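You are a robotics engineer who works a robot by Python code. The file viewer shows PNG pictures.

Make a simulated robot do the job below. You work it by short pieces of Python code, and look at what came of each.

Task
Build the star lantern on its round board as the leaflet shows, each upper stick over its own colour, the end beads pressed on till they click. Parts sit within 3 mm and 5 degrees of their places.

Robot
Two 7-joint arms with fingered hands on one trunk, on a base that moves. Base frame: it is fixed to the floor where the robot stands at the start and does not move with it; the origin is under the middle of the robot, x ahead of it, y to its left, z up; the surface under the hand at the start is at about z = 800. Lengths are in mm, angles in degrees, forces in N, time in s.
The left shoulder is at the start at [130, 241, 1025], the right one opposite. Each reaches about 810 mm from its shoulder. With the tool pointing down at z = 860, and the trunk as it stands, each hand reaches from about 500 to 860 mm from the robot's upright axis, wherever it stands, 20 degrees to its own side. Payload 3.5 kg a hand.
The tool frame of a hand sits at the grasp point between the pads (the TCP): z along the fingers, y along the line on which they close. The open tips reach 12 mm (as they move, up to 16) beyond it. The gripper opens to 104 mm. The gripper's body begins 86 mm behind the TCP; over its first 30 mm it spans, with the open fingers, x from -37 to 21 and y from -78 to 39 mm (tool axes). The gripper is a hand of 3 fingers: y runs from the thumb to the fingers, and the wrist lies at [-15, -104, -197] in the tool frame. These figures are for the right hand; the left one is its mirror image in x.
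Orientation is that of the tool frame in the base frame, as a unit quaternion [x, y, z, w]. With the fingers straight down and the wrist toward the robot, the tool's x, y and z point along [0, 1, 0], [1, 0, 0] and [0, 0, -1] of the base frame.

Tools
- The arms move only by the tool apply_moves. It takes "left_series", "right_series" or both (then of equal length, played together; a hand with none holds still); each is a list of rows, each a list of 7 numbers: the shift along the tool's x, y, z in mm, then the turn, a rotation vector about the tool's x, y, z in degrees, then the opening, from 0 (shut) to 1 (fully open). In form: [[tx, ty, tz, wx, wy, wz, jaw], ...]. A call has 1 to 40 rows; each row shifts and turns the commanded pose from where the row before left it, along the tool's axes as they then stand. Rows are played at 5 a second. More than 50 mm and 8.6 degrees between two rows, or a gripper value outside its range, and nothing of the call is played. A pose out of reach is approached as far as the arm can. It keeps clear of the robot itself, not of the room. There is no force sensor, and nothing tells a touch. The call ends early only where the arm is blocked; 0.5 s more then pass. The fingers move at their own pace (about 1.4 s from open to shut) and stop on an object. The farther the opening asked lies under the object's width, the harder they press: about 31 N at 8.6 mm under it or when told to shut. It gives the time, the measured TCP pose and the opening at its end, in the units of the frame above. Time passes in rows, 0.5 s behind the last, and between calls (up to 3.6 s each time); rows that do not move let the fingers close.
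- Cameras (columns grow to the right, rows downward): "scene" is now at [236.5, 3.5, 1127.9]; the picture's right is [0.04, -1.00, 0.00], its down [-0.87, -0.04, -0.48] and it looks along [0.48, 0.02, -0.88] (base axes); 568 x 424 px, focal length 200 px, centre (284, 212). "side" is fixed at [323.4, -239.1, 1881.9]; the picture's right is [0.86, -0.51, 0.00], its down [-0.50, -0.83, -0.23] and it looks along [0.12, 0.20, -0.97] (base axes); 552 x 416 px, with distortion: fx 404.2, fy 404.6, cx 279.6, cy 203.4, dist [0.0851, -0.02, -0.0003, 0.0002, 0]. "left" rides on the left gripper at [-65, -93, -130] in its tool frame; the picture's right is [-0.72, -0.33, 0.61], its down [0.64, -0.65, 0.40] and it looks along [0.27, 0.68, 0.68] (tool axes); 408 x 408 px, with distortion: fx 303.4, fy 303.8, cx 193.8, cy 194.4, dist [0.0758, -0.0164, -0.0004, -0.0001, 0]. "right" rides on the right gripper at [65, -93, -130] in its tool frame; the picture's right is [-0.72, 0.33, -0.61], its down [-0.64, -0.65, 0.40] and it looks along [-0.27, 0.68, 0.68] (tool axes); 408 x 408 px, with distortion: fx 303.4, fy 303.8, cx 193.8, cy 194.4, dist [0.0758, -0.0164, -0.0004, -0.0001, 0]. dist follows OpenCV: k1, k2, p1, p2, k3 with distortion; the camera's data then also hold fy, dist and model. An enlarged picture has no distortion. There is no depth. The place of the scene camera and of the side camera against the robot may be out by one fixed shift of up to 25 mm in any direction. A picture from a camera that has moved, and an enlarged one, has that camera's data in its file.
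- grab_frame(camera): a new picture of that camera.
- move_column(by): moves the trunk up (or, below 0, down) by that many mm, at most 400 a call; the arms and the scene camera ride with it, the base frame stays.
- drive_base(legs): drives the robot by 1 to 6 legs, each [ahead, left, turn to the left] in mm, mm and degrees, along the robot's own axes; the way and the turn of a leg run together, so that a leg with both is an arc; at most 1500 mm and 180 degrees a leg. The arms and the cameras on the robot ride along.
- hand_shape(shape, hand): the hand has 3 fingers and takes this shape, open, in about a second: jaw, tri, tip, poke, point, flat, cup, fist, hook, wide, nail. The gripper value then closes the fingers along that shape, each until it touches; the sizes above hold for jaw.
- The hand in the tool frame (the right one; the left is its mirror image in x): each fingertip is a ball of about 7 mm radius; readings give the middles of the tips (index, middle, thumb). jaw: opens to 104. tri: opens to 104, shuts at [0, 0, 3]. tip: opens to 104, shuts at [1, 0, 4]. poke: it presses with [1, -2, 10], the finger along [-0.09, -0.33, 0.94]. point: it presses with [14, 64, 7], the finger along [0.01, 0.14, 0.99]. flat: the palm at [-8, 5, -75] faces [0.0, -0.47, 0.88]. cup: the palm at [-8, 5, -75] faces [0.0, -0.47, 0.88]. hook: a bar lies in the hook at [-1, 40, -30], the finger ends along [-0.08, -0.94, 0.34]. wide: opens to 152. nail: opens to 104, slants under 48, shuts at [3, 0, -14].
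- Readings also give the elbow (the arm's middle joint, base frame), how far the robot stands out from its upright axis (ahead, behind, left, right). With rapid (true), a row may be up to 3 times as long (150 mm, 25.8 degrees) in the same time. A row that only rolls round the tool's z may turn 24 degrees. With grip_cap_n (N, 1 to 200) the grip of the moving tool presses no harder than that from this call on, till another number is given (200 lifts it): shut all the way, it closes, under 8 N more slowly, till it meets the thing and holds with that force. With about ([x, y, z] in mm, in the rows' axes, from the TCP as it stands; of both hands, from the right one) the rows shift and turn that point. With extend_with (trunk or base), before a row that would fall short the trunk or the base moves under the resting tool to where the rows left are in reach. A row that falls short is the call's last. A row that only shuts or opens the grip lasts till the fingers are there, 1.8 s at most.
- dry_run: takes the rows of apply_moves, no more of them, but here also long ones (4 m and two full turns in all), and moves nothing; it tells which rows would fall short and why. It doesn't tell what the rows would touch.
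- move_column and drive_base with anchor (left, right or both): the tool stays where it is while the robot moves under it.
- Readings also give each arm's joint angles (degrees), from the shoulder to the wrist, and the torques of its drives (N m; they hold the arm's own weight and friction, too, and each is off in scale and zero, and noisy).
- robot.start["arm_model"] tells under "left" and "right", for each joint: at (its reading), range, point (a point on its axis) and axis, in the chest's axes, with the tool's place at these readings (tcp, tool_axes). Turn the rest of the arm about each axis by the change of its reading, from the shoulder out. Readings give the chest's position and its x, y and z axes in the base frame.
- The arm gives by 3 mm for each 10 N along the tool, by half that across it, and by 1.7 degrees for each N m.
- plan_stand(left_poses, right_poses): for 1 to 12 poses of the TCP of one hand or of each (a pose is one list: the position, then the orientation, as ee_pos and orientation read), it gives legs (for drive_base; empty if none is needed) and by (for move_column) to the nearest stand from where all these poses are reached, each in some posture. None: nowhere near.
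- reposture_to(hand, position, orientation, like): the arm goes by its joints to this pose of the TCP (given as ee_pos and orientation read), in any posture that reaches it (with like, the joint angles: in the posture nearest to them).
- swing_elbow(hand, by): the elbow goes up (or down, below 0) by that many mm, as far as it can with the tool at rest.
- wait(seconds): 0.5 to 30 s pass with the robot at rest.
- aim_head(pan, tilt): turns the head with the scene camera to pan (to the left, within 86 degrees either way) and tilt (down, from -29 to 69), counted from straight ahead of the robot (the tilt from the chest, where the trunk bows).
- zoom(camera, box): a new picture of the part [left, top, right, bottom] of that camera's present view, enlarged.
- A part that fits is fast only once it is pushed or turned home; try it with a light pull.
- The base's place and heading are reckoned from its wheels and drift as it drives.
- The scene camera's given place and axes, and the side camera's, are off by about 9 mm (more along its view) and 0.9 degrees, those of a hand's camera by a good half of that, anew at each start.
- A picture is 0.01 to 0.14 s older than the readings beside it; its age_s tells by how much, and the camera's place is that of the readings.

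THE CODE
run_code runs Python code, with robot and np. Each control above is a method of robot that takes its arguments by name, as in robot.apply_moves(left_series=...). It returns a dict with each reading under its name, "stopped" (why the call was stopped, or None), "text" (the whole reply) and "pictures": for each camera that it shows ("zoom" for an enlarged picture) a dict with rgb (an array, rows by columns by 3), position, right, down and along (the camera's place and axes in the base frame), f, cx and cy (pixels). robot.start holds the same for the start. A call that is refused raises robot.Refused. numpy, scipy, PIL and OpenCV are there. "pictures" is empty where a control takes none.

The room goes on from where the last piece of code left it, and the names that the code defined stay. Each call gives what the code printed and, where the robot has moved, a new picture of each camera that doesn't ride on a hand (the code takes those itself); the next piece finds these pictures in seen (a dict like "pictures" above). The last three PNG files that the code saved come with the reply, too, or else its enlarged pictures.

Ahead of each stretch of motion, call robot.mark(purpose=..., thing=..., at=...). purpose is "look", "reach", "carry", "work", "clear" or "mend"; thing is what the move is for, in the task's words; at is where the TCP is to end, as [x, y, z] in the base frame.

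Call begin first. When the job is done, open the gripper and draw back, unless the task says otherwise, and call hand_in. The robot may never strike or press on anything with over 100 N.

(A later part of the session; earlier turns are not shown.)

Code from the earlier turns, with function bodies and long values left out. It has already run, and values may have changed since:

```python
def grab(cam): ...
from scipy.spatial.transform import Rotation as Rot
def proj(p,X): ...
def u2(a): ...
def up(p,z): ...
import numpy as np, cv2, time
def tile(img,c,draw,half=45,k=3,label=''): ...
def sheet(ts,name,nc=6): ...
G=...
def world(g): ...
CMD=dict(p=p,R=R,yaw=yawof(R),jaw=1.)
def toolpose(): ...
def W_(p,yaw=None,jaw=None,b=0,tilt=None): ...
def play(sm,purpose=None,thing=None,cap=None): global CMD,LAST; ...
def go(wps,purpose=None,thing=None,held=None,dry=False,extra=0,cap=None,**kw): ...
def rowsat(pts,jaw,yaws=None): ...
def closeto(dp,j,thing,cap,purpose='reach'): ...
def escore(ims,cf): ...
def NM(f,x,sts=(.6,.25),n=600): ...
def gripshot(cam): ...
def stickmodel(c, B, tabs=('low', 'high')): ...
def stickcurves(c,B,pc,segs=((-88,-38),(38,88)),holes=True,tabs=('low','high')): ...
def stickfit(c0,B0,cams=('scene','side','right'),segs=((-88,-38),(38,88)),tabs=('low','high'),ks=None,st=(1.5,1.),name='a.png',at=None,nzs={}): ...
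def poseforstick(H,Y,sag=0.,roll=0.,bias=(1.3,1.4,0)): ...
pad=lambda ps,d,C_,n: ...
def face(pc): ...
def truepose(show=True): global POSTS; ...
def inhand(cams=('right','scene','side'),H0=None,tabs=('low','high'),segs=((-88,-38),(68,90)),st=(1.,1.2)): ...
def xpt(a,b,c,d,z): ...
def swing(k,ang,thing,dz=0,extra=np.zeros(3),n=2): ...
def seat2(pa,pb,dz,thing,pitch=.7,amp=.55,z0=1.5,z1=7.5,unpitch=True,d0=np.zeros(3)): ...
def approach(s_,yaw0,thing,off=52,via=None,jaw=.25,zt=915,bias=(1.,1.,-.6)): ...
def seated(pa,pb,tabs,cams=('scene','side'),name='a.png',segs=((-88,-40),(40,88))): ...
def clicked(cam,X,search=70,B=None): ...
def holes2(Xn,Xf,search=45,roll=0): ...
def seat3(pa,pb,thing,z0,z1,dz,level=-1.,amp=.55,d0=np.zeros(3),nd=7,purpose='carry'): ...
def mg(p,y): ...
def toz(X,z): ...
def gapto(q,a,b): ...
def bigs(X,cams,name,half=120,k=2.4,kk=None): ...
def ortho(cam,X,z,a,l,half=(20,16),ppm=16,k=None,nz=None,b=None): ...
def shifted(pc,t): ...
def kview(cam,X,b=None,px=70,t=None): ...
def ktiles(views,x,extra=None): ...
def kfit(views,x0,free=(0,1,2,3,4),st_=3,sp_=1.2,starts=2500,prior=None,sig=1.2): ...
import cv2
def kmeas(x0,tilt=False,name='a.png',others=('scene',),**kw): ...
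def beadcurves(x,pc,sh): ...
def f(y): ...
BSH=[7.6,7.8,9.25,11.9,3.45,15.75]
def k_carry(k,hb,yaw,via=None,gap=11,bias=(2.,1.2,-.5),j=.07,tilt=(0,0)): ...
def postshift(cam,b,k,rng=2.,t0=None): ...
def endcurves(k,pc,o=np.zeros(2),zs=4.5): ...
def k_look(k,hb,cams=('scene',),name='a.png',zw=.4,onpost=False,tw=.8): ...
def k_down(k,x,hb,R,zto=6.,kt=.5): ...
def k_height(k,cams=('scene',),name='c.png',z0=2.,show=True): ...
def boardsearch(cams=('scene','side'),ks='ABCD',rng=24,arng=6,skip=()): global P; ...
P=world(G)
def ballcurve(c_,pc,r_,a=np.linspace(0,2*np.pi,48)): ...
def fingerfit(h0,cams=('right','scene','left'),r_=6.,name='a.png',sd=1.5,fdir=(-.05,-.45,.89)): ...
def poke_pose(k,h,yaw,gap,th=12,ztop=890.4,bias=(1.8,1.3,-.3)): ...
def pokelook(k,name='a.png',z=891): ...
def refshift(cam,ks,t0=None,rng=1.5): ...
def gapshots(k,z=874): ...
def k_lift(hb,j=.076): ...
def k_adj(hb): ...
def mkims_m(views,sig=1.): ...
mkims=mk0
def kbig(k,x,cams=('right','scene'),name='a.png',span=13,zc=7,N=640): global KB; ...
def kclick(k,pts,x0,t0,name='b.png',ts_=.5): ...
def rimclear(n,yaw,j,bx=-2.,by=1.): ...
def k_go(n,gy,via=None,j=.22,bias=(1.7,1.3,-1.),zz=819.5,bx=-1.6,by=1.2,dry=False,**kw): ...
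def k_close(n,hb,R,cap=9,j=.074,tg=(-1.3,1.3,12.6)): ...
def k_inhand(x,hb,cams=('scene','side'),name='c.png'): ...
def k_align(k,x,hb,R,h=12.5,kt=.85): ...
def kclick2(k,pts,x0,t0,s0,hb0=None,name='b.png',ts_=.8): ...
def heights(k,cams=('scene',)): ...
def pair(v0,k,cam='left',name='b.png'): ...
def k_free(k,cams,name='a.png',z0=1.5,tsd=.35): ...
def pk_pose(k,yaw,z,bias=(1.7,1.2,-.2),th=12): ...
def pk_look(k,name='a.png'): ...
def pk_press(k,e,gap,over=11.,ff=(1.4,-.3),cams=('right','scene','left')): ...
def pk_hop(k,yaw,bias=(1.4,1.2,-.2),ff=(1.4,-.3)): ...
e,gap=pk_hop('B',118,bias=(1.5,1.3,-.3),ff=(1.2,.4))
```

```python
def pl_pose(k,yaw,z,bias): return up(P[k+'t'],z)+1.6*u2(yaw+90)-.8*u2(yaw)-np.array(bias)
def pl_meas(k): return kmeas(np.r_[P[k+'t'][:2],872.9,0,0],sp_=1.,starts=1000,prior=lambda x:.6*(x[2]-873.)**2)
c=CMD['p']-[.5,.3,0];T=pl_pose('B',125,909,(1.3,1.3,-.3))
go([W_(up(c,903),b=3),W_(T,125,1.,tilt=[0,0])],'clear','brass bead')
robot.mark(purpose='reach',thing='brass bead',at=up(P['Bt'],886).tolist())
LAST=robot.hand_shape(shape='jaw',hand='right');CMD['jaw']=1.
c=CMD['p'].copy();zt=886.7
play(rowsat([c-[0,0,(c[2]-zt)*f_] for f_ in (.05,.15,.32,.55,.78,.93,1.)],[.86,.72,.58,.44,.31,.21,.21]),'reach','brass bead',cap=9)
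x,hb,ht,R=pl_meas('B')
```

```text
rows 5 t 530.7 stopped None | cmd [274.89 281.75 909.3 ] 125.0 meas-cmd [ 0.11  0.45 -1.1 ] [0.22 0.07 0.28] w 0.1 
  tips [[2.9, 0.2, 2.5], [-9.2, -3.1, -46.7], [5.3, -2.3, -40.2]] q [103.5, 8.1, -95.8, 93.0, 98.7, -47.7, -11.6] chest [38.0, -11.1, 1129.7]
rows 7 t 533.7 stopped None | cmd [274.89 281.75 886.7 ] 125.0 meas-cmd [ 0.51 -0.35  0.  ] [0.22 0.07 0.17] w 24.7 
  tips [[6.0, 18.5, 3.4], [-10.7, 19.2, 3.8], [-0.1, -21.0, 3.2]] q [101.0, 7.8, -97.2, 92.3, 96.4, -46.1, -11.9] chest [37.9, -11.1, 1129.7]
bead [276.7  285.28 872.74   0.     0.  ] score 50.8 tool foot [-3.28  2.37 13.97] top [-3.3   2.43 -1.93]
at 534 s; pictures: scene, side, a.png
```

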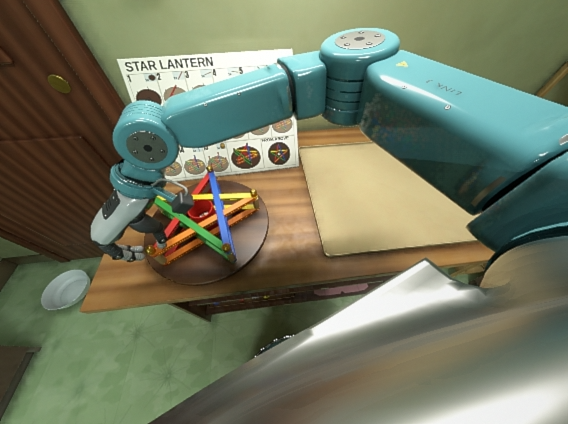

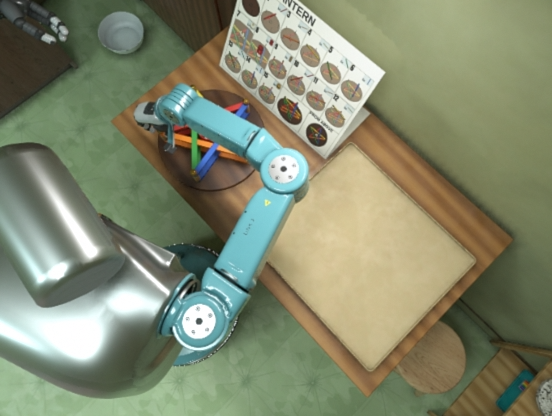

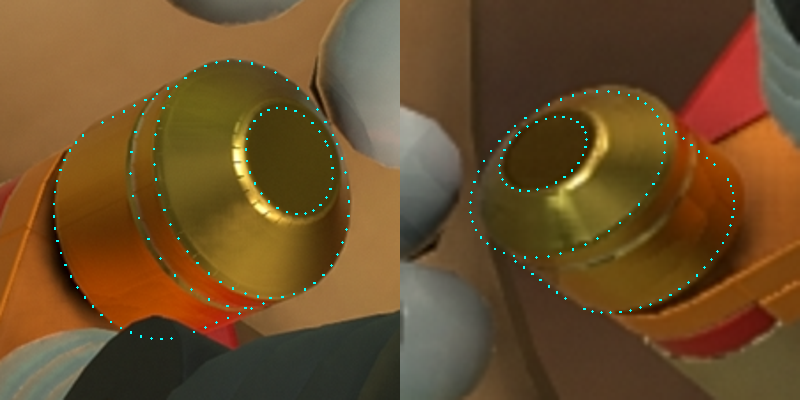

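```python
def pullshots(k):
    ts=[]
    for cam in ('right','scene'):
        z_,pc=kview(cam,up(P[k+'t'],876),px=60);hf=int(pc['f']*20/np.linalg.norm(np.array(pc['position'])-P[k+'t']))
        ts.append(cv2.resize(tile((255*(z_['rgb']/255.)**.7).astype(np.uint8),proj(pc,up(P[k+'t'],874))[0],[],half=hf,k=240/hf,label=cam),(480,480)))
    return ts
def pl_pull(k,hb,R,dz=2.5,j=.066):
    d=R@(hb-np.array([-1.5,.8,12.9]));print('shift',d)
    if np.linalg.norm(d)<.9: d*=0
    closeto(d,j,'brass bead',9,purpose='work');t1=pullshots(k);z1=toolpose()[0][2];h1=k_height(k,show=False)[0][0]
    c=CMD['p'].copy();play(rowsat([c+[0,0,dz/2],c+[0,0,dz]],j),'work','brass bead');t2=pullshots(k);h2=k_height(k,show=False)[0][0]
    print('hand rose',round(toolpose()[0][2]-z1,1),'bead rose',round(h2-h1,1));sheet(t1+t2,'a.png',2)
pl_pull('B',hb,R)
```

```text
shift [ 0.5  2.3 -1.1]
rows 3 t 535.5 stopped None | cmd [275.44 284.06 885.63] 125.0 meas-cmd [1.36 1.04 0.87] [0.22 0.07 0.17] w 9.0 
  tips [[6.1, 10.0, 4.0], [-11.0, 9.9, 3.2], [-0.5, -12.9, 1.9]] q [100.8, 7.4, -97.1, 91.6, 96.6, -46.2, -12.3] chest [37.8, -11.3, 1129.7]
B foot above stick [ 3.07  0.04 -0.02 -0.46  0.39] score 49.7
rows 2 t 536.4 stopped None | cmd [275.44 284.06 888.13] 125.0 meas-cmd [ 0.06 -0.16 -1.33] [0.22 0.07 0.17] w 7.9 
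  tips [[6.1, 10.0, 4.0], [-11.0, 9.9, 3.2], [-0.5, -12.9, 1.9]] q [100.9, 7.5, -97.0, 91.8, 96.6, -46.3, -12.2] chest [37.9, -11.1, 1129.6]
B foot above stick [ 2.99  0.08 -0.04 -0.52  0.34] score 47.4
hand rose 0.3 bead rose -0.1
at 536 s; pictures: scene, side, a.png
```

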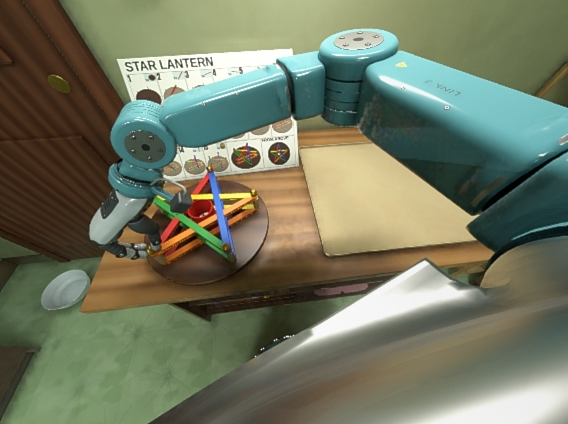

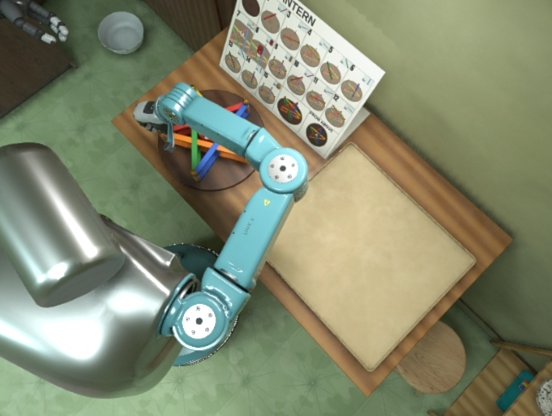

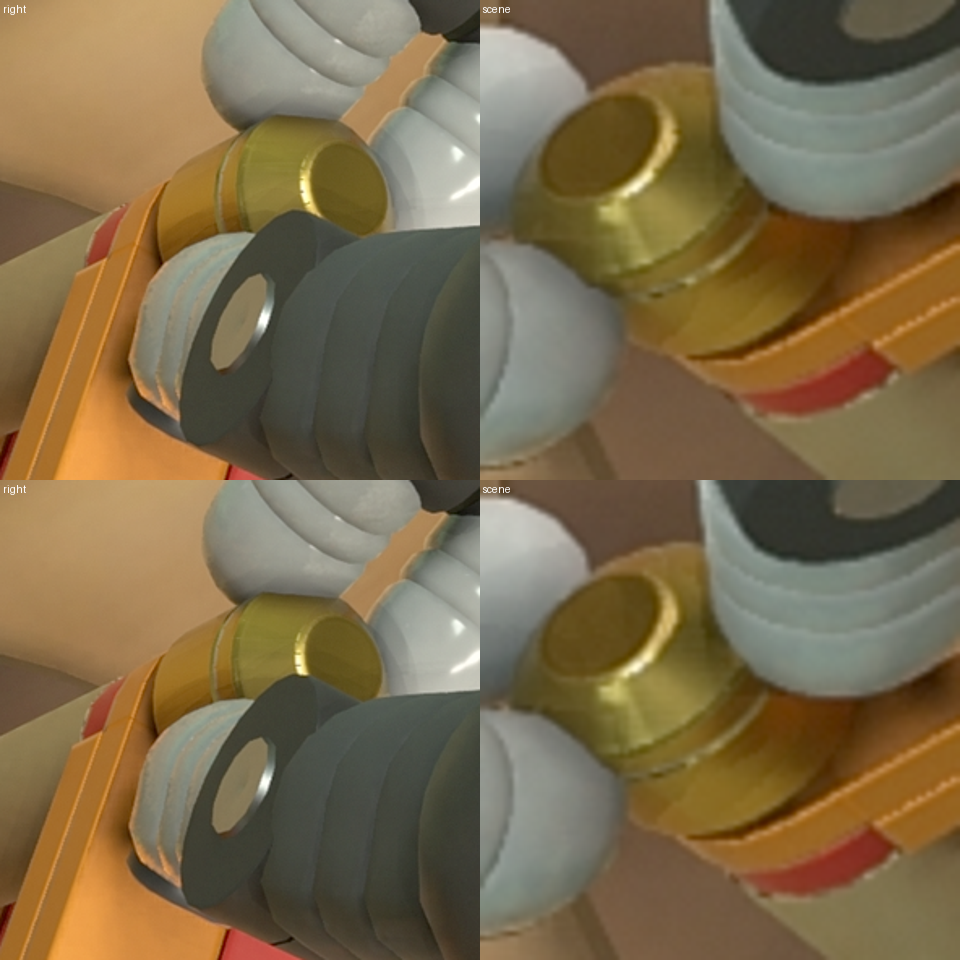

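```python
def pl_more(k,dz=2.):
    t1=pullshots(k);z1=toolpose()[0][2];h1=k_height(k,show=False)[0][0]
    c=CMD['p'].copy();play(rowsat([c+[0,0,dz/2],c+[0,0,dz]],CMD['jaw']),'work','brass bead');t2=pullshots(k);h2=k_height(k,show=False)[0][0]
    print('hand rose',round(toolpose()[0][2]-z1,1),'bead rose',round(h2-h1,1));sheet(t1+t2,'a.png',2)
pl_more('B')
```

```text
B foot above stick [ 2.98  0.03 -0.02 -0.45  0.35] score 47.5
rows 2 t 537.4 stopped None | cmd [275.44 284.06 890.13] 125.0 meas-cmd [ 0.66  0.04 -0.33] [0.22 0.07 0.17] w 8.5 
  tips [[6.2, 9.6, 3.4], [-10.9, 9.9, 4.3], [-0.5, -12.9, 1.9]] q [101.1, 7.5, -96.8, 91.9, 96.7, -46.5, -12.1] chest [37.9, -11.0, 1129.7]
B foot above stick [ 3.03  0.05 -0.02 -0.41  0.48] score 45.4
hand rose 3.0 bead rose 0.1
at 537 s; pictures: scene, side, a.png
```

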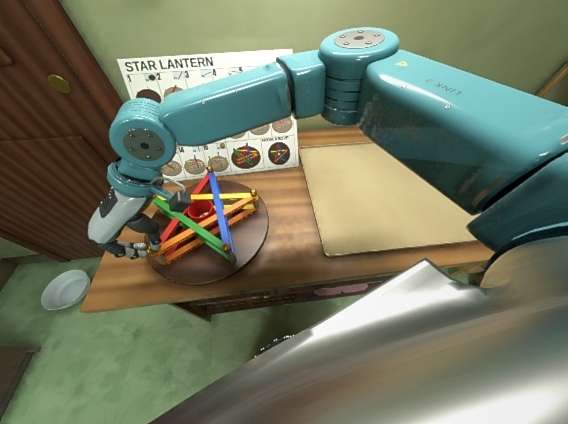

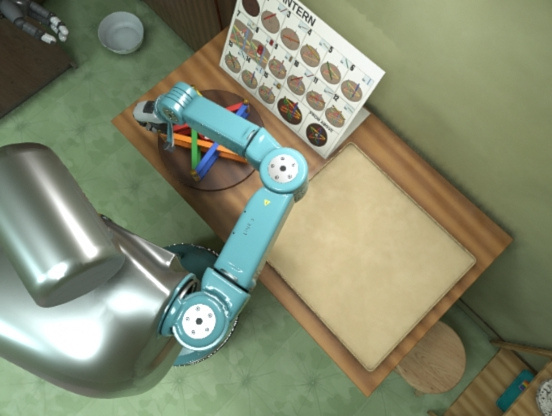

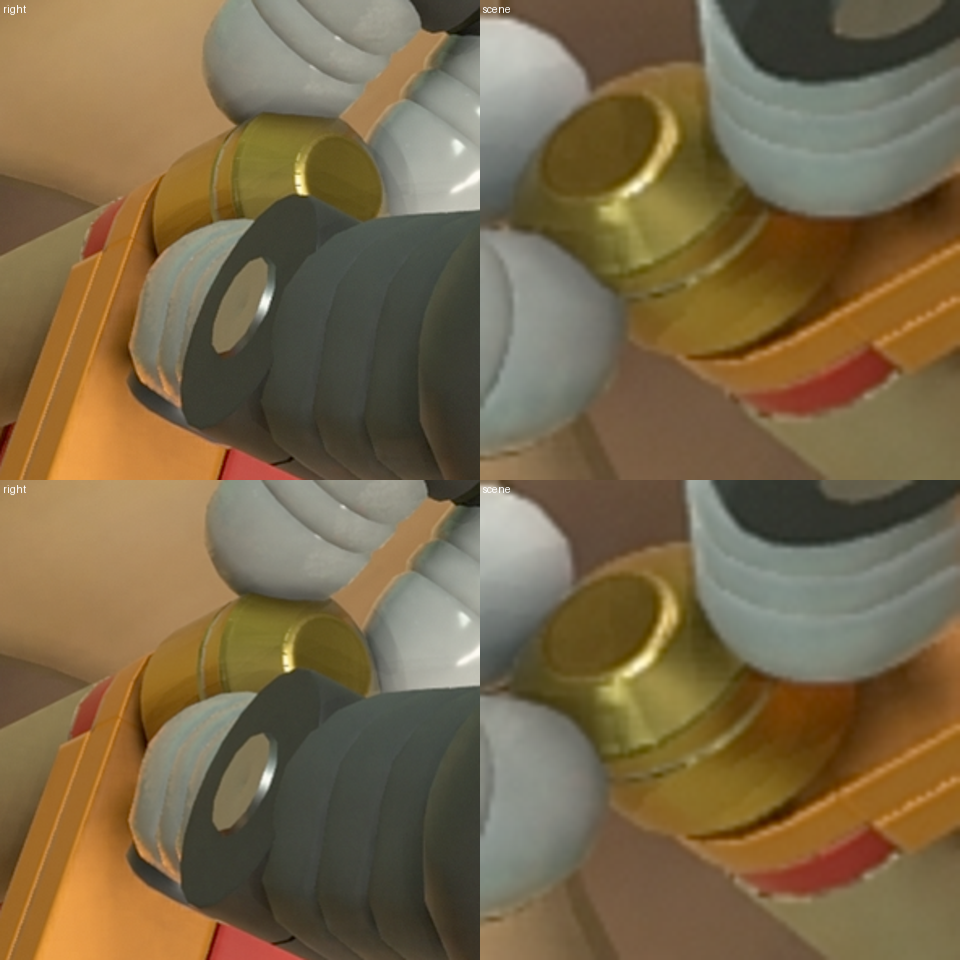

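```python
def pl_hop(k,yaw,bias,zt=886.8):
    c=CMD['p'].copy();play(rowsat([c],.2),'clear','brass bead')
    T=pl_pose(k,yaw,zt,bias)
    go([W_(up(c,914),jaw=.21,b=9),W_(up(T,914),yaw,.21,b=9),W_(T,yaw,.21)],'reach','brass bead',vend=6)
    return pl_meas(k)
x,hb,ht,R=pl_hop('D',105,(1.2,1.,0))
```

```text
rows 1 t 538.5 stopped None | cmd [275.44 284.06 890.13] 125.0 meas-cmd [ 0.66  0.84 -0.13] [0.22 0.07 0.17] w 21.0 
  tips [[6.8, 16.9, 4.5], [-10.8, 16.8, 2.9], [-0.2, -18.2, 3.2]] q [101.2, 7.5, -96.7, 91.8, 96.8, -46.6, -12.2] chest [37.9, -11.1, 1129.7]
rows 10 t 541.0 stopped None | cmd [407.63 344.62 886.8 ] 105.0 meas-cmd [ 0.67  0.88 -0.2 ] [ 0.27 -0.31 -0.07] w 22.8 
  tips [[6.8, 16.9, 4.5], [-10.4, 17.7, 3.2], [0.1, -19.1, 2.9]] q [99.2, 2.4, -95.3, 62.3, 100.8, -48.2, -17.2] chest [37.5, -11.4, 1130.2]
bead [410.2  344.93 873.95   0.     0.  ] score 46.5 tool foot [-1.6  -1.08 12.65] top [-1.71 -1.03 -3.24]
at 541 s; pictures: scene, side, a.png
```

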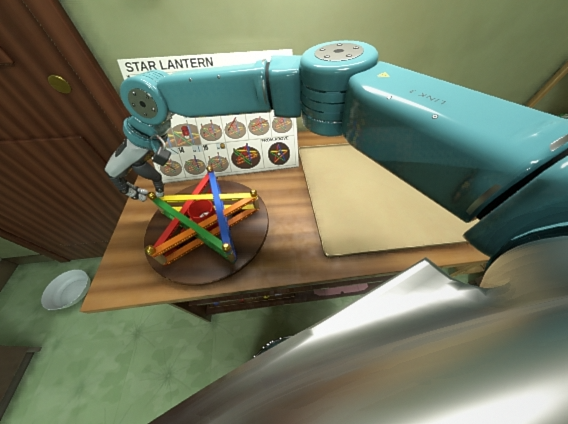

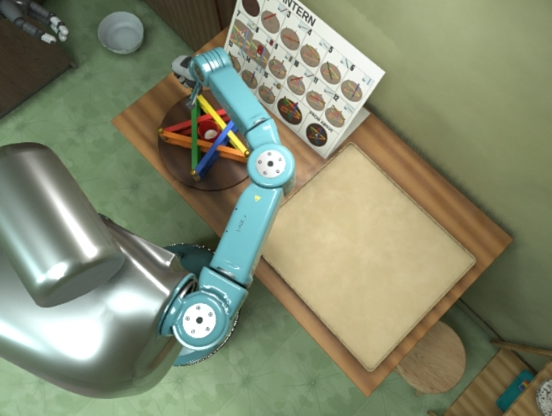

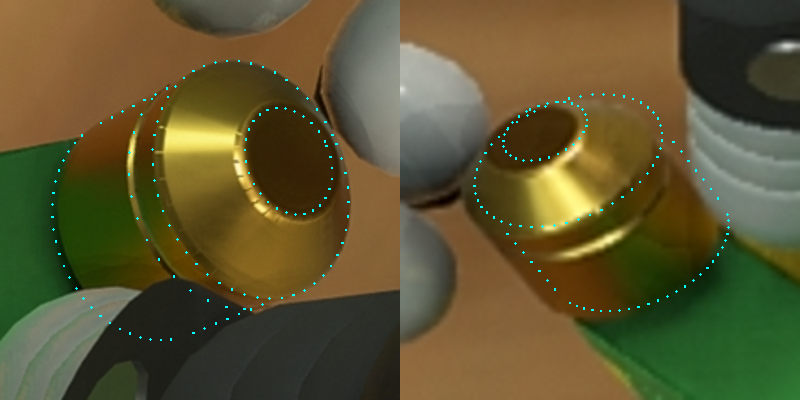

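```python
pl_pull('D',np.array([-1.8,-.7,12.9]),R,dz=3.5)
```

```text
shift [ 0.7 -1.4 -0. ]
rows 3 t 542.7 stopped None | cmd [408.31 343.25 886.8 ] 105.0 meas-cmd [ 0.49  2.05 -0.7 ] [ 0.27 -0.31 -0.07] w 12.0 
  tips [[5.7, 12.1, 3.8], [-11.0, 12.9, 2.8], [0.0, -10.5, 2.2]] q [99.1, 2.5, -95.2, 62.4, 100.8, -48.2, -17.3] chest [37.6, -11.0, 1130.2]
D foot above stick [ 2.36  0.07 -0.06  0.6   0.08] score 61.0
rows 2 t 543.5 stopped None | cmd [408.31 343.25 890.3 ] 105.0 meas-cmd [ 0.19  0.45 -1.4 ] [ 0.14 -0.21 -0.18] w 12.2 
  tips [[5.7, 12.1, 3.8], [-11.0, 12.9, 2.8], [-0.5, -12.2, 2.0]] q [99.3, 2.7, -95.1, 62.7, 100.7, -48.4, -17.0] chest [37.9, -10.9, 1130.1]
D foot above stick [ 3.18  0.34 -0.28  3.03  2.33] score 46.0
hand rose 2.8 bead rose 0.8
at 544 s; pictures: scene, side, a.png
```

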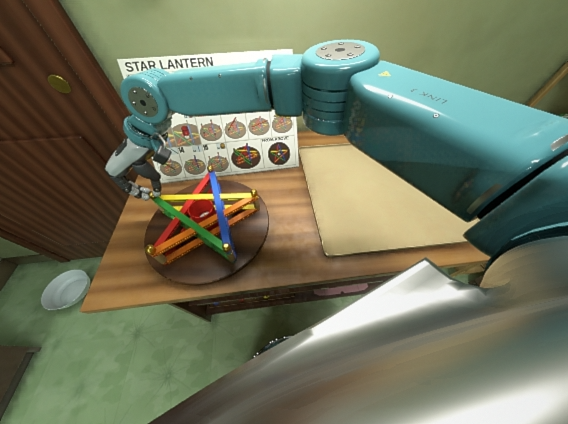

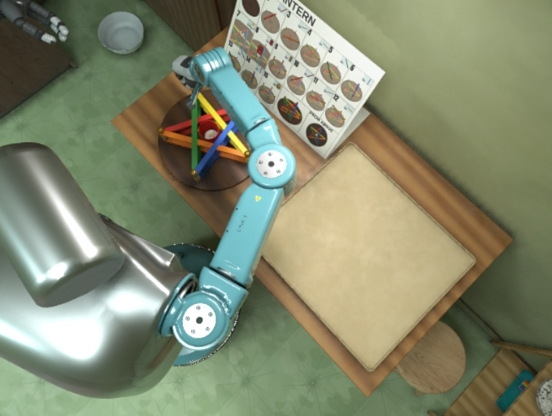

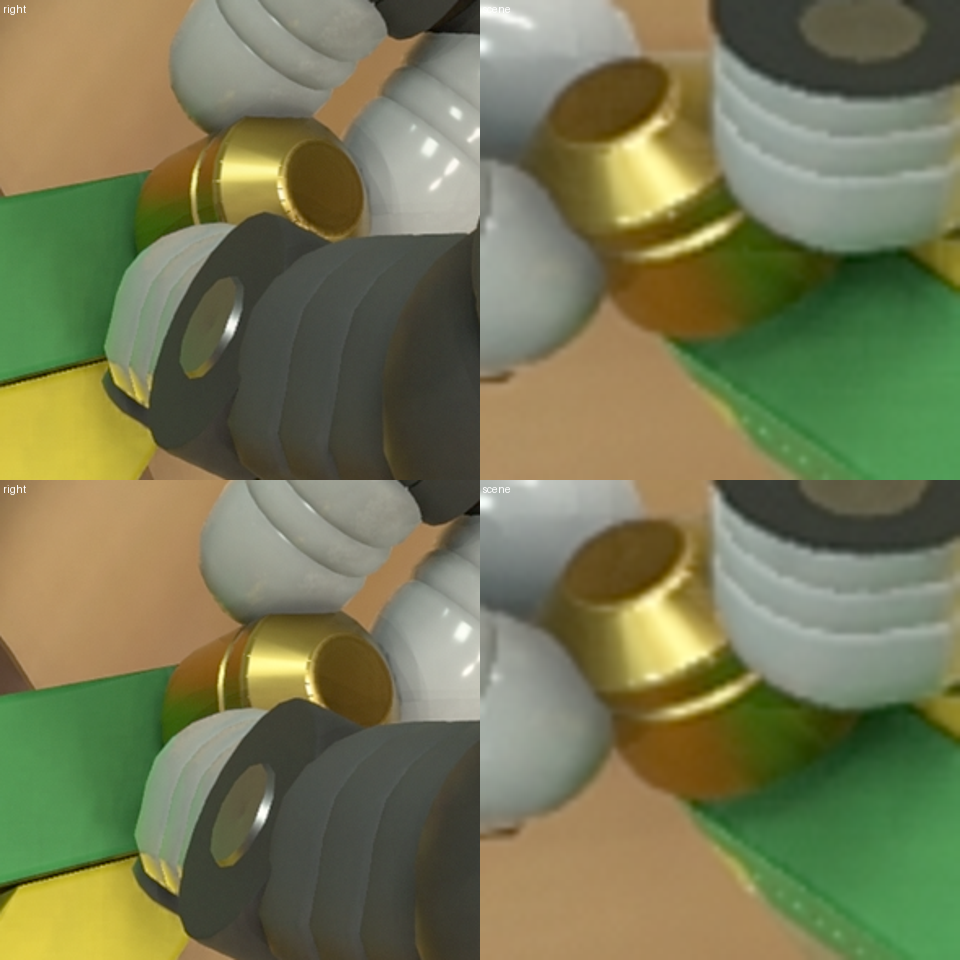

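```python
def pl_back(dz=3.2):
    c=CMD['p'].copy();j=CMD['jaw'];play(rowsat([c-[0,0,dz/2],c-[0,0,dz],c-[0,0,dz]],[j,j,.2]),'clear','brass bead')
def board3(cams=('scene','side'),skip=(),apply=True,name='b.png',zf=872.9):
    global P
    V=[]
    for cam in cams:
        b=grab(cam)
        for k in 'ABCDE':
            if (cam,k) in skip: continue
            v=kview(cam,up(P[k+'t'],880),b=b,px=40)
            if v is not None: V.append((cam,k,v,mkims([v],1.)))
    O=P['O'].copy();TT=lambda x,k:np.r_[up(O+Rot.from_rotvec([0,0,x[2]/125.]).apply(P[k+'t']-O)+[x[0],x[1],0],zf+x[3]),0,0]
    f=lambda x:-sum(escore(im,lambda pc:beadcurves(TT(x,k),pc,BSH)) for cam,k,v,im in V)+.5*x[3]**2
    rs=np.random.RandomState(0);g=sorted([np.zeros(4)]+[rs.randn(4)*[1.2,1.2,1.,.3] for i in range(500)],key=f);x=min((NM(f,a,(.4,.15),250) for a in g[:3]),key=f)
    sheet([cv2.resize(ktiles([v],TT(x,k))[0],(240,240)) for cam,k,v,im in V],name,5)
    with np.printoptions(precision=2): print('board3',x[:2],'deg',round(np.degrees(x[2]/125),2),'bead foot',round(zf+x[3]-871.2,2))
    if apply: G['board']=G['board']+[x[0],x[1],0,np.degrees(x[2]/125),0,0];P=world(G)
    return x
pl_back()
board3(skip=(('side','A'),('side','D')));
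```

```text
rows 3 t 545.1 stopped None | cmd [408.31 343.25 887.1 ] 105.0 meas-cmd [ 1.09  0.65 -0.8 ] [ 0.26 -0.2  -0.18] w 18.6 
  tips [[6.8, 18.5, 4.0], [-12.7, 17.0, 4.1], [-1.1, -16.6, 2.7]] q [99.1, 2.6, -95.1, 62.5, 100.6, -48.3, -17.2] chest [37.7, -11.2, 1130.2]
board3 [ 0.61 -0.09] deg -0.44 bead foot 1.17
at 545 s; pictures: scene, side, b.png
```

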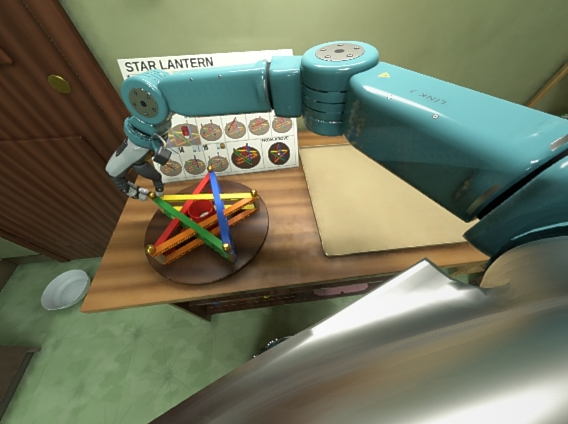

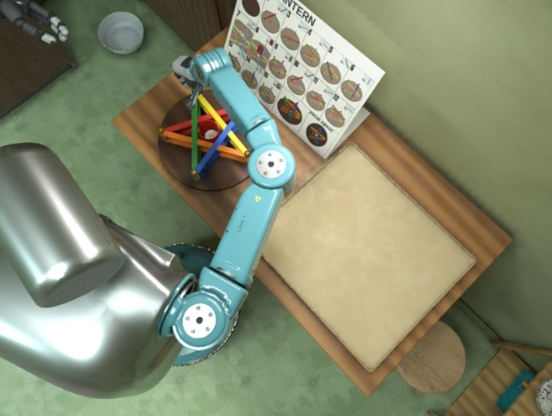

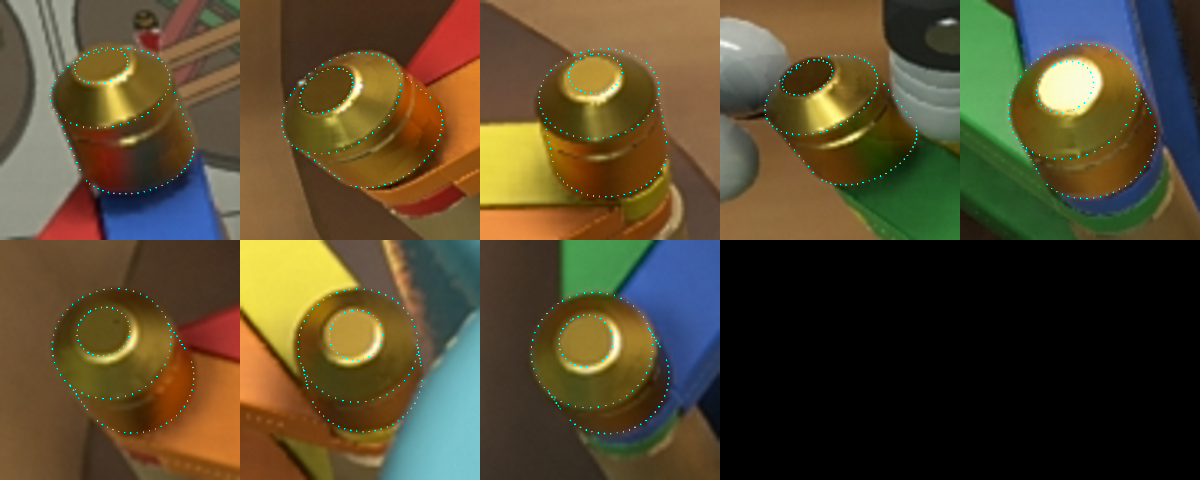

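```python
def pl_hop(k,yaw,bias,zt=886.6):
    c=CMD['p'].copy()
    if CMD['jaw']<.15: play(rowsat([c],.2),'clear','brass bead')
    T=pl_pose(k,yaw,zt,bias)
    go([W_(up(c,914),jaw=.21,b=9),W_(up(T,914),yaw,.21,b=9),W_(T,yaw,.21)],'reach','brass bead',vend=6)
    return pl_meas(k)
x,hb,ht,R=pl_hop('A',100,(1.8,1.2,-.3))
```

```text
rows 10 t 547.4 stopped None | cmd [507.94 236.1  886.9 ] 100.0 meas-cmd [2.06 0.1  0.  ] [ 0.34  0.03 -0.13] w 20.2 
  tips [[6.8, 18.5, 4.0], [-11.3, 18.2, 4.4], [-0.2, -18.5, 3.0]] q [98.7, 24.3, -93.3, 74.8, 102.3, -49.9, -22.8] chest [38.8, -10.3, 1126.7]
bead [510.82 238.47 872.81   0.     0.  ] score 44.1 tool foot [-1.19  2.01 14.11] top [-1.19  2.1  -1.79]
at 547 s; pictures: scene, side, a.png
```

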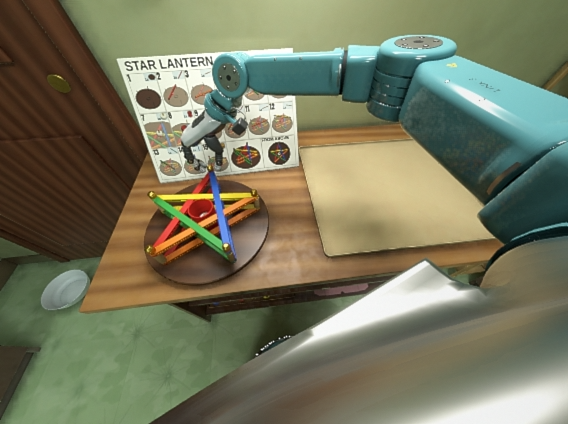

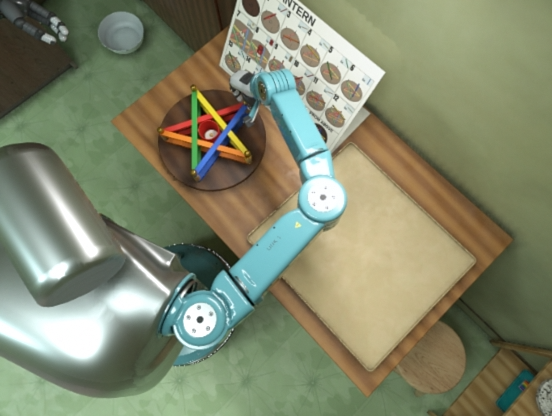

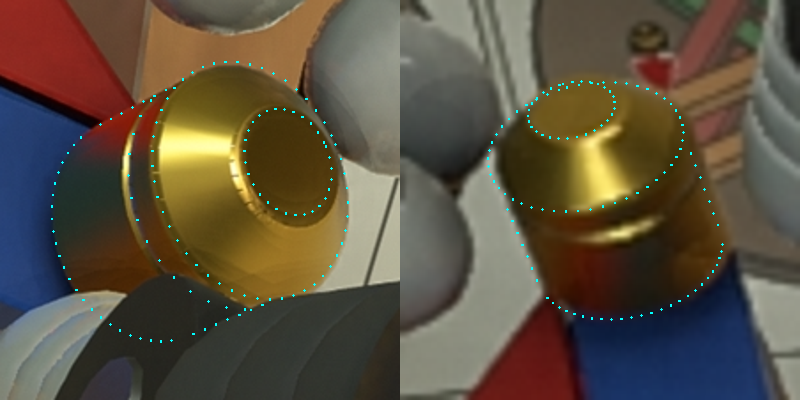

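```python
pl_pull('A',np.array([-1.2,1.9,13.7]),R,dz=3.5)
```

```text
shift [-0.5  1.  -0.8]
rows 3 t 548.9 stopped None | cmd [507.45 237.13 886.11] 100.0 meas-cmd [ 1.85  1.87 -0.61] [ 0.23  0.02 -0.13] w 9.3 
  tips [[6.9, 9.6, 3.8], [-11.8, 12.2, 2.6], [0.5, -12.8, 3.3]] q [98.7, 24.2, -93.3, 74.7, 102.3, -49.8, -22.7] chest [38.7, -10.4, 1126.7]
A foot above stick [ 1.57  0.05 -0.07 -0.12 -0.45] score 51.1
rows 2 t 549.8 stopped None | cmd [507.45 237.13 889.61] 100.0 meas-cmd [ 0.75  0.07 -1.21] [ 0.23  0.02 -0.02] w 8.6 
  tips [[6.9, 9.6, 3.8], [-11.2, 11.9, 3.4], [0.0, -12.4, 3.2]] q [98.8, 24.2, -93.2, 74.9, 102.3, -50.1, -22.6] chest [38.9, -10.2, 1126.6]
A foot above stick [ 2.07  0.04 -0.06 -0.02 -0.18] score 48.9
hand rose 2.9 bead rose 0.5
at 550 s; pictures: scene, side, a.png
```

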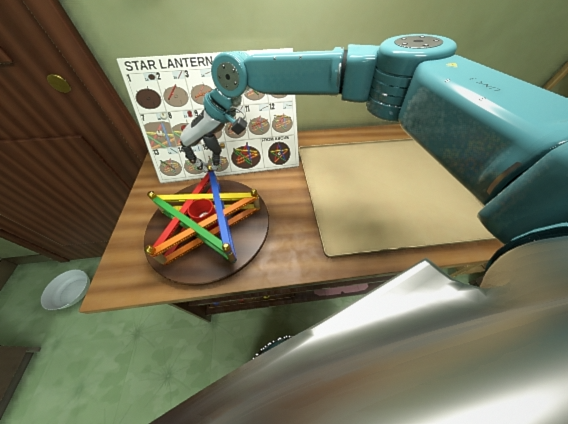

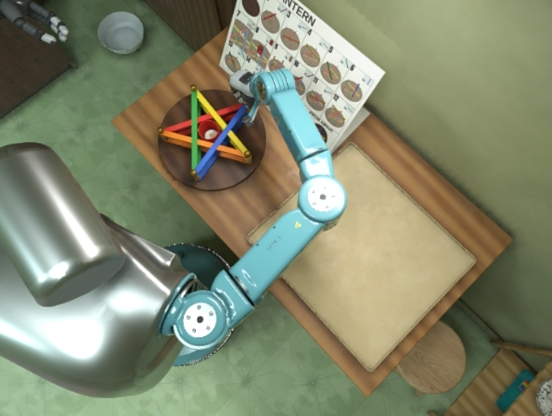

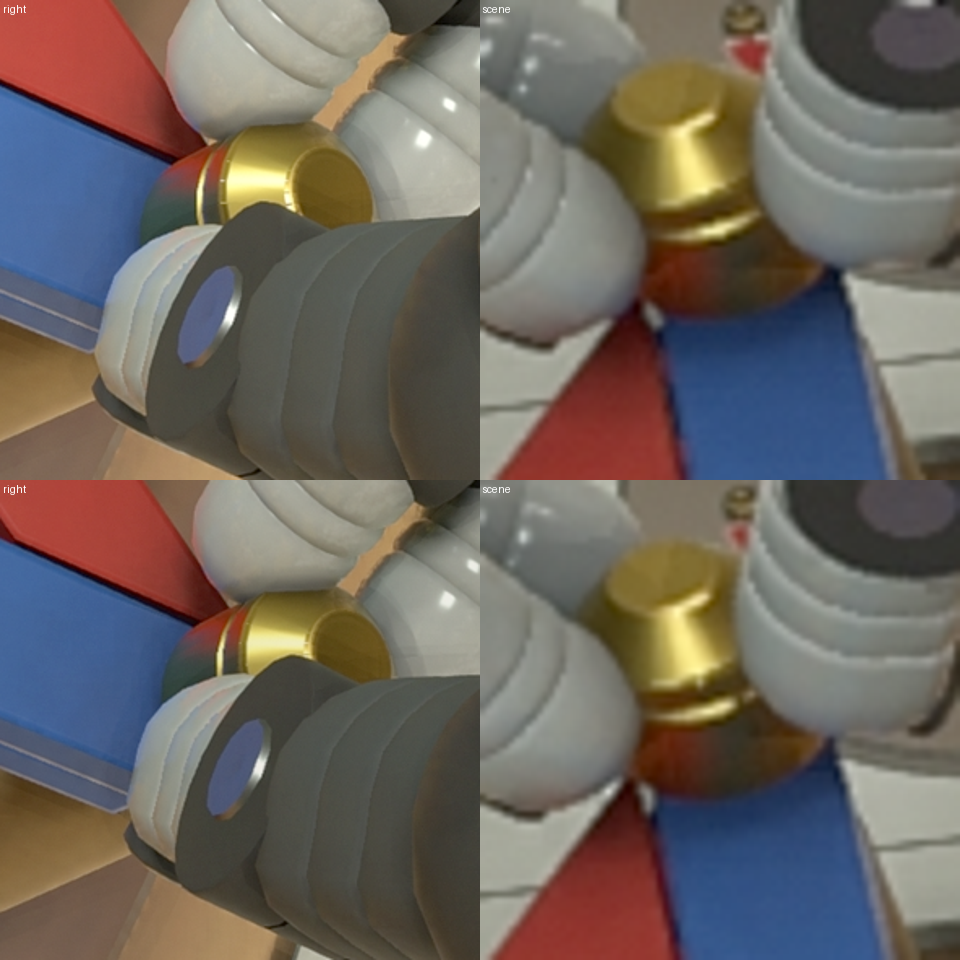

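```python
pl_back(2.6)
board3(skip=(('side','A'),('side','C')))
x,hb,ht,R=pl_hop('C',97,(1.5,1.3,-.3))
```

```text
rows 3 t 551.4 stopped None | cmd [507.45 237.13 887.01] 100.0 meas-cmd [1.25 0.37 0.99] [ 0.34  0.03 -0.13] w 18.8 
  tips [[5.9, 17.5, 4.0], [-10.7, 17.5, 3.7], [0.0, -18.0, 3.4]] q [98.7, 24.1, -93.2, 74.7, 102.2, -50.0, -22.7] chest [38.8, -10.3, 1126.7]
board3 [0.05 0.04] deg 0.05 bead foot 1.29
rows 10 t 553.7 stopped None | cmd [436.2  108.15 886.9 ] 97.0 meas-cmd [ 1.2   0.65 -0.6 ] [ 0.24 -0.21  0.22] w 19.1 
  tips [[5.9, 17.5, 4.0], [-10.7, 17.5, 3.7], [0.0, -18.0, 3.4]] q [103.7, 50.0, -100.6, 116.8, 85.5, -44.2, 2.5] chest [38.9, -10.2, 1126.3]
bead [438.43 110.15 872.8    0.     0.  ] score 47.3 tool foot [-1.13  1.16 13.51] top [-1.2   1.22 -2.39]
at 554 s; pictures: scene, side, b.png, a.png
```

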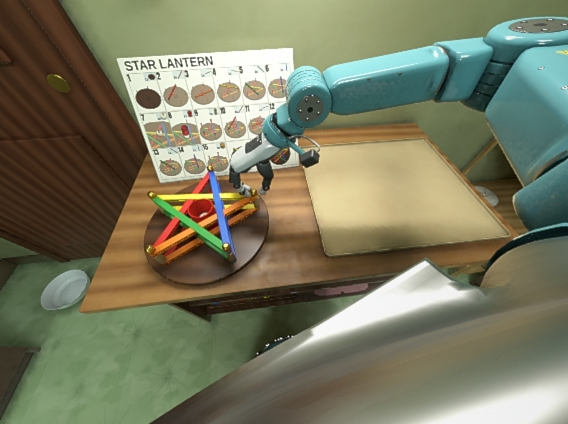

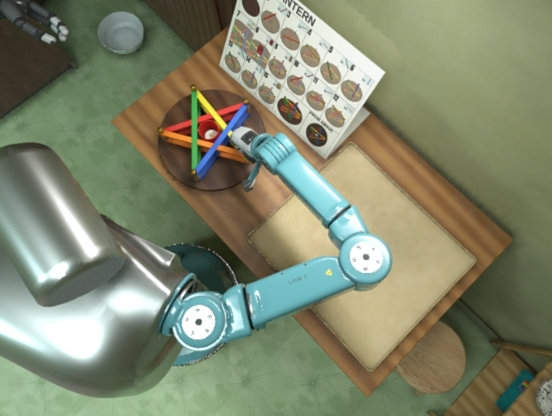

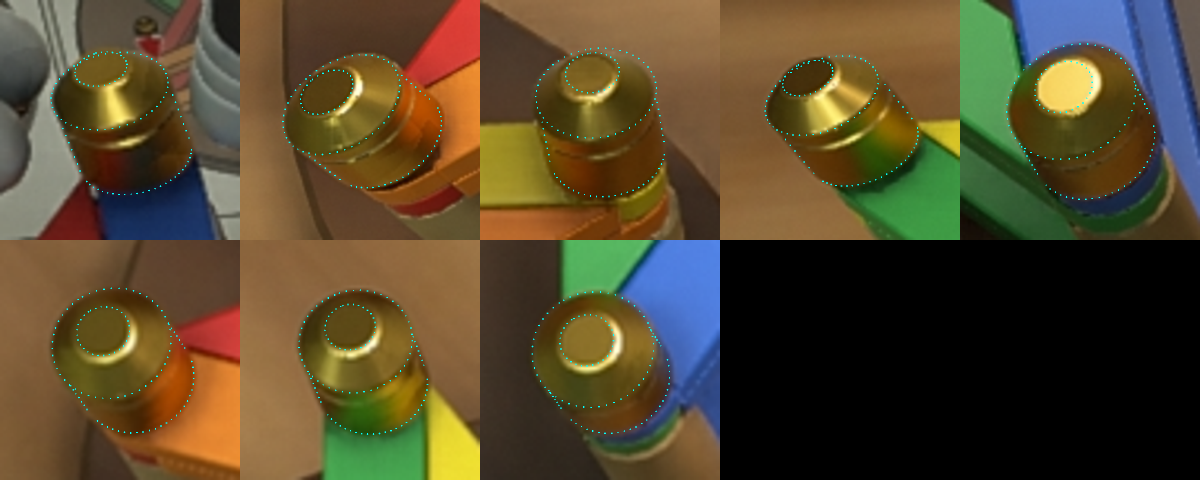

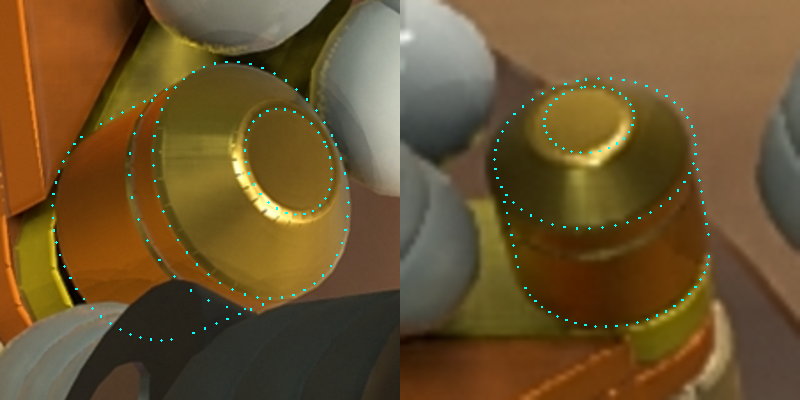

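```python
pl_pull('C',np.array([-1.2,1.1,13.3]),R,dz=3.5)
```

```text
shift [-0.3  0.3 -0.4]
rows 2 t 554.9 stopped None | cmd [436.2  108.15 886.9 ] 97.0 meas-cmd [ 1.4   0.75 -0.4 ] [ 0.24 -0.21  0.22] w 10.8 
  tips [[7.7, 10.7, 4.4], [-10.9, 13.5, 4.5], [0.2, -11.2, 3.4]] q [103.7, 50.0, -100.6, 116.8, 85.5, -44.3, 2.5] chest [38.9, -10.2, 1126.3]
C foot above stick [ 2.95  0.02 -0.05  0.47  0.88] score 46.0
rows 2 t 555.6 stopped None | cmd [436.2  108.15 890.4 ] 97.0 meas-cmd [0.7  1.05 0.2 ] [ 0.24 -0.21  0.22] w 10.5 
  tips [[5.3, 9.9, 3.1], [-10.7, 11.1, 3.0], [0.2, -11.2, 3.4]] q [104.0, 50.0, -100.3, 116.9, 85.9, -44.6, 2.5] chest [38.8, -10.3, 1126.3]
C foot above stick [ 5.99  0.05 -0.14  0.44  0.88] score 46.3
hand rose 4.1 bead rose 3.0
at 556 s; pictures: scene, side, a.png
```

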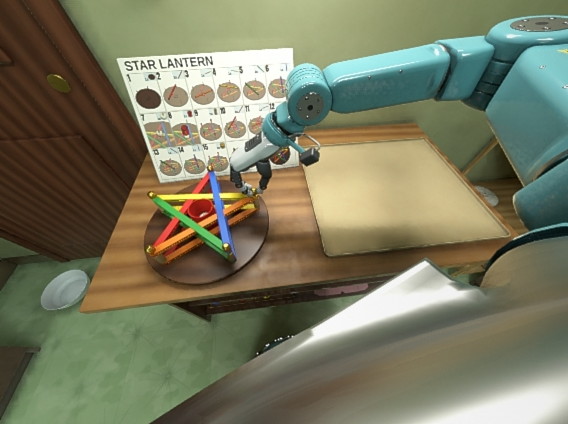

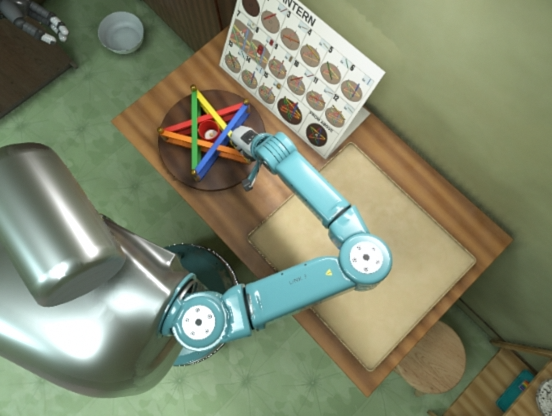

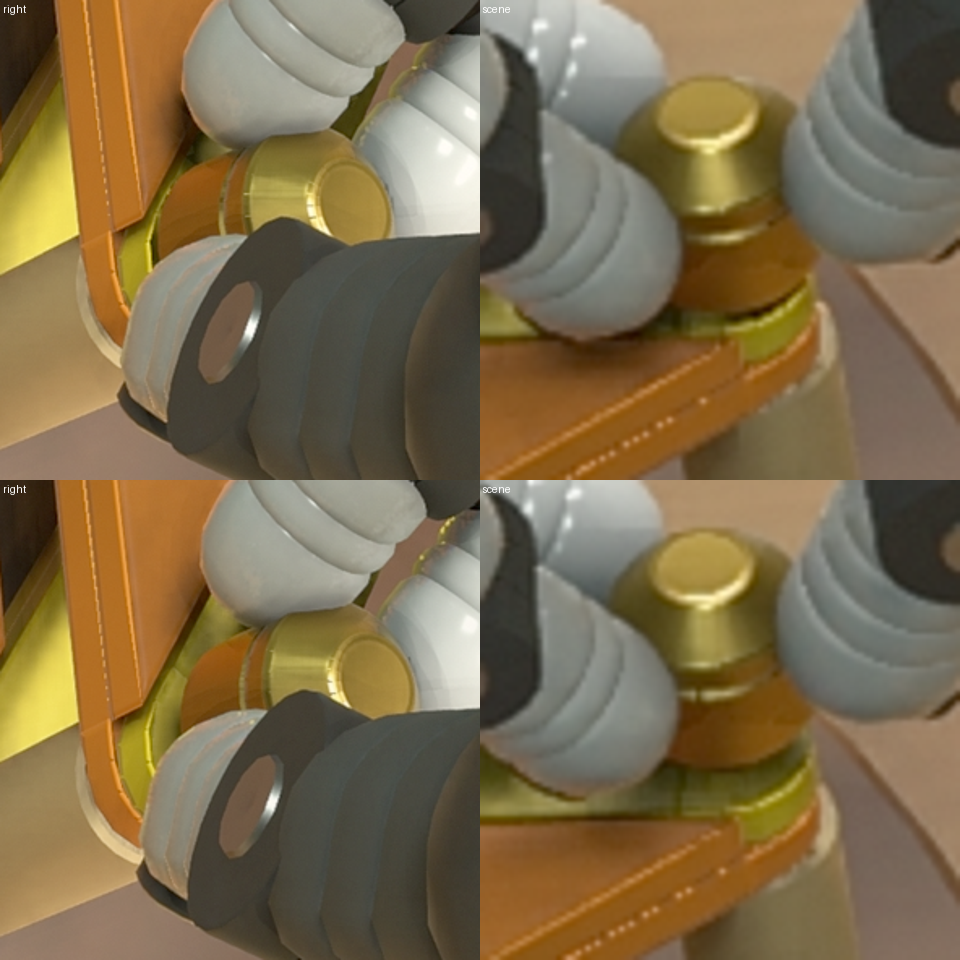

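```python
c=CMD['p'].copy()
play(rowsat([c+[0,0,3],c+[0,0,9],c+[0,0,15],c+[0,0,18]],[.066,.07,.072,.072]),'mend','brass bead')
x,hb,R=k_look('C',np.array([-1.5,1.2,13.]),cams=('scene',))
kbig('C',x,name='b.png',span=21,zc=-3)
```

```text
rows 4 t 556.8 stopped None | cmd [436.2  108.15 908.4 ] 97.0 meas-cmd [1.3  2.45 0.7 ] [ 0.24 -0.21  0.22] w 10.0 
  tips [[6.0, 8.1, 3.0], [-11.5, 12.7, 4.4], [0.9, -10.2, 1.9]] q [107.1, 50.2, -100.4, 117.2, 88.9, -45.8, 2.2] chest [39.2, -10.9, 1126.6]
scene shift [0.33 0.29 0.36] 26.7
hand shift [1.23 0.87 0.24] (alone [1.25 0.95 0.49] ) | foot-post [-0.08  0.38 25.22] tilt [ 1.07 -1.21] tool foot [-0.24 -0.74 12.92] score 111.7
at 557 s; pictures: scene, side, a.png, b.png
```

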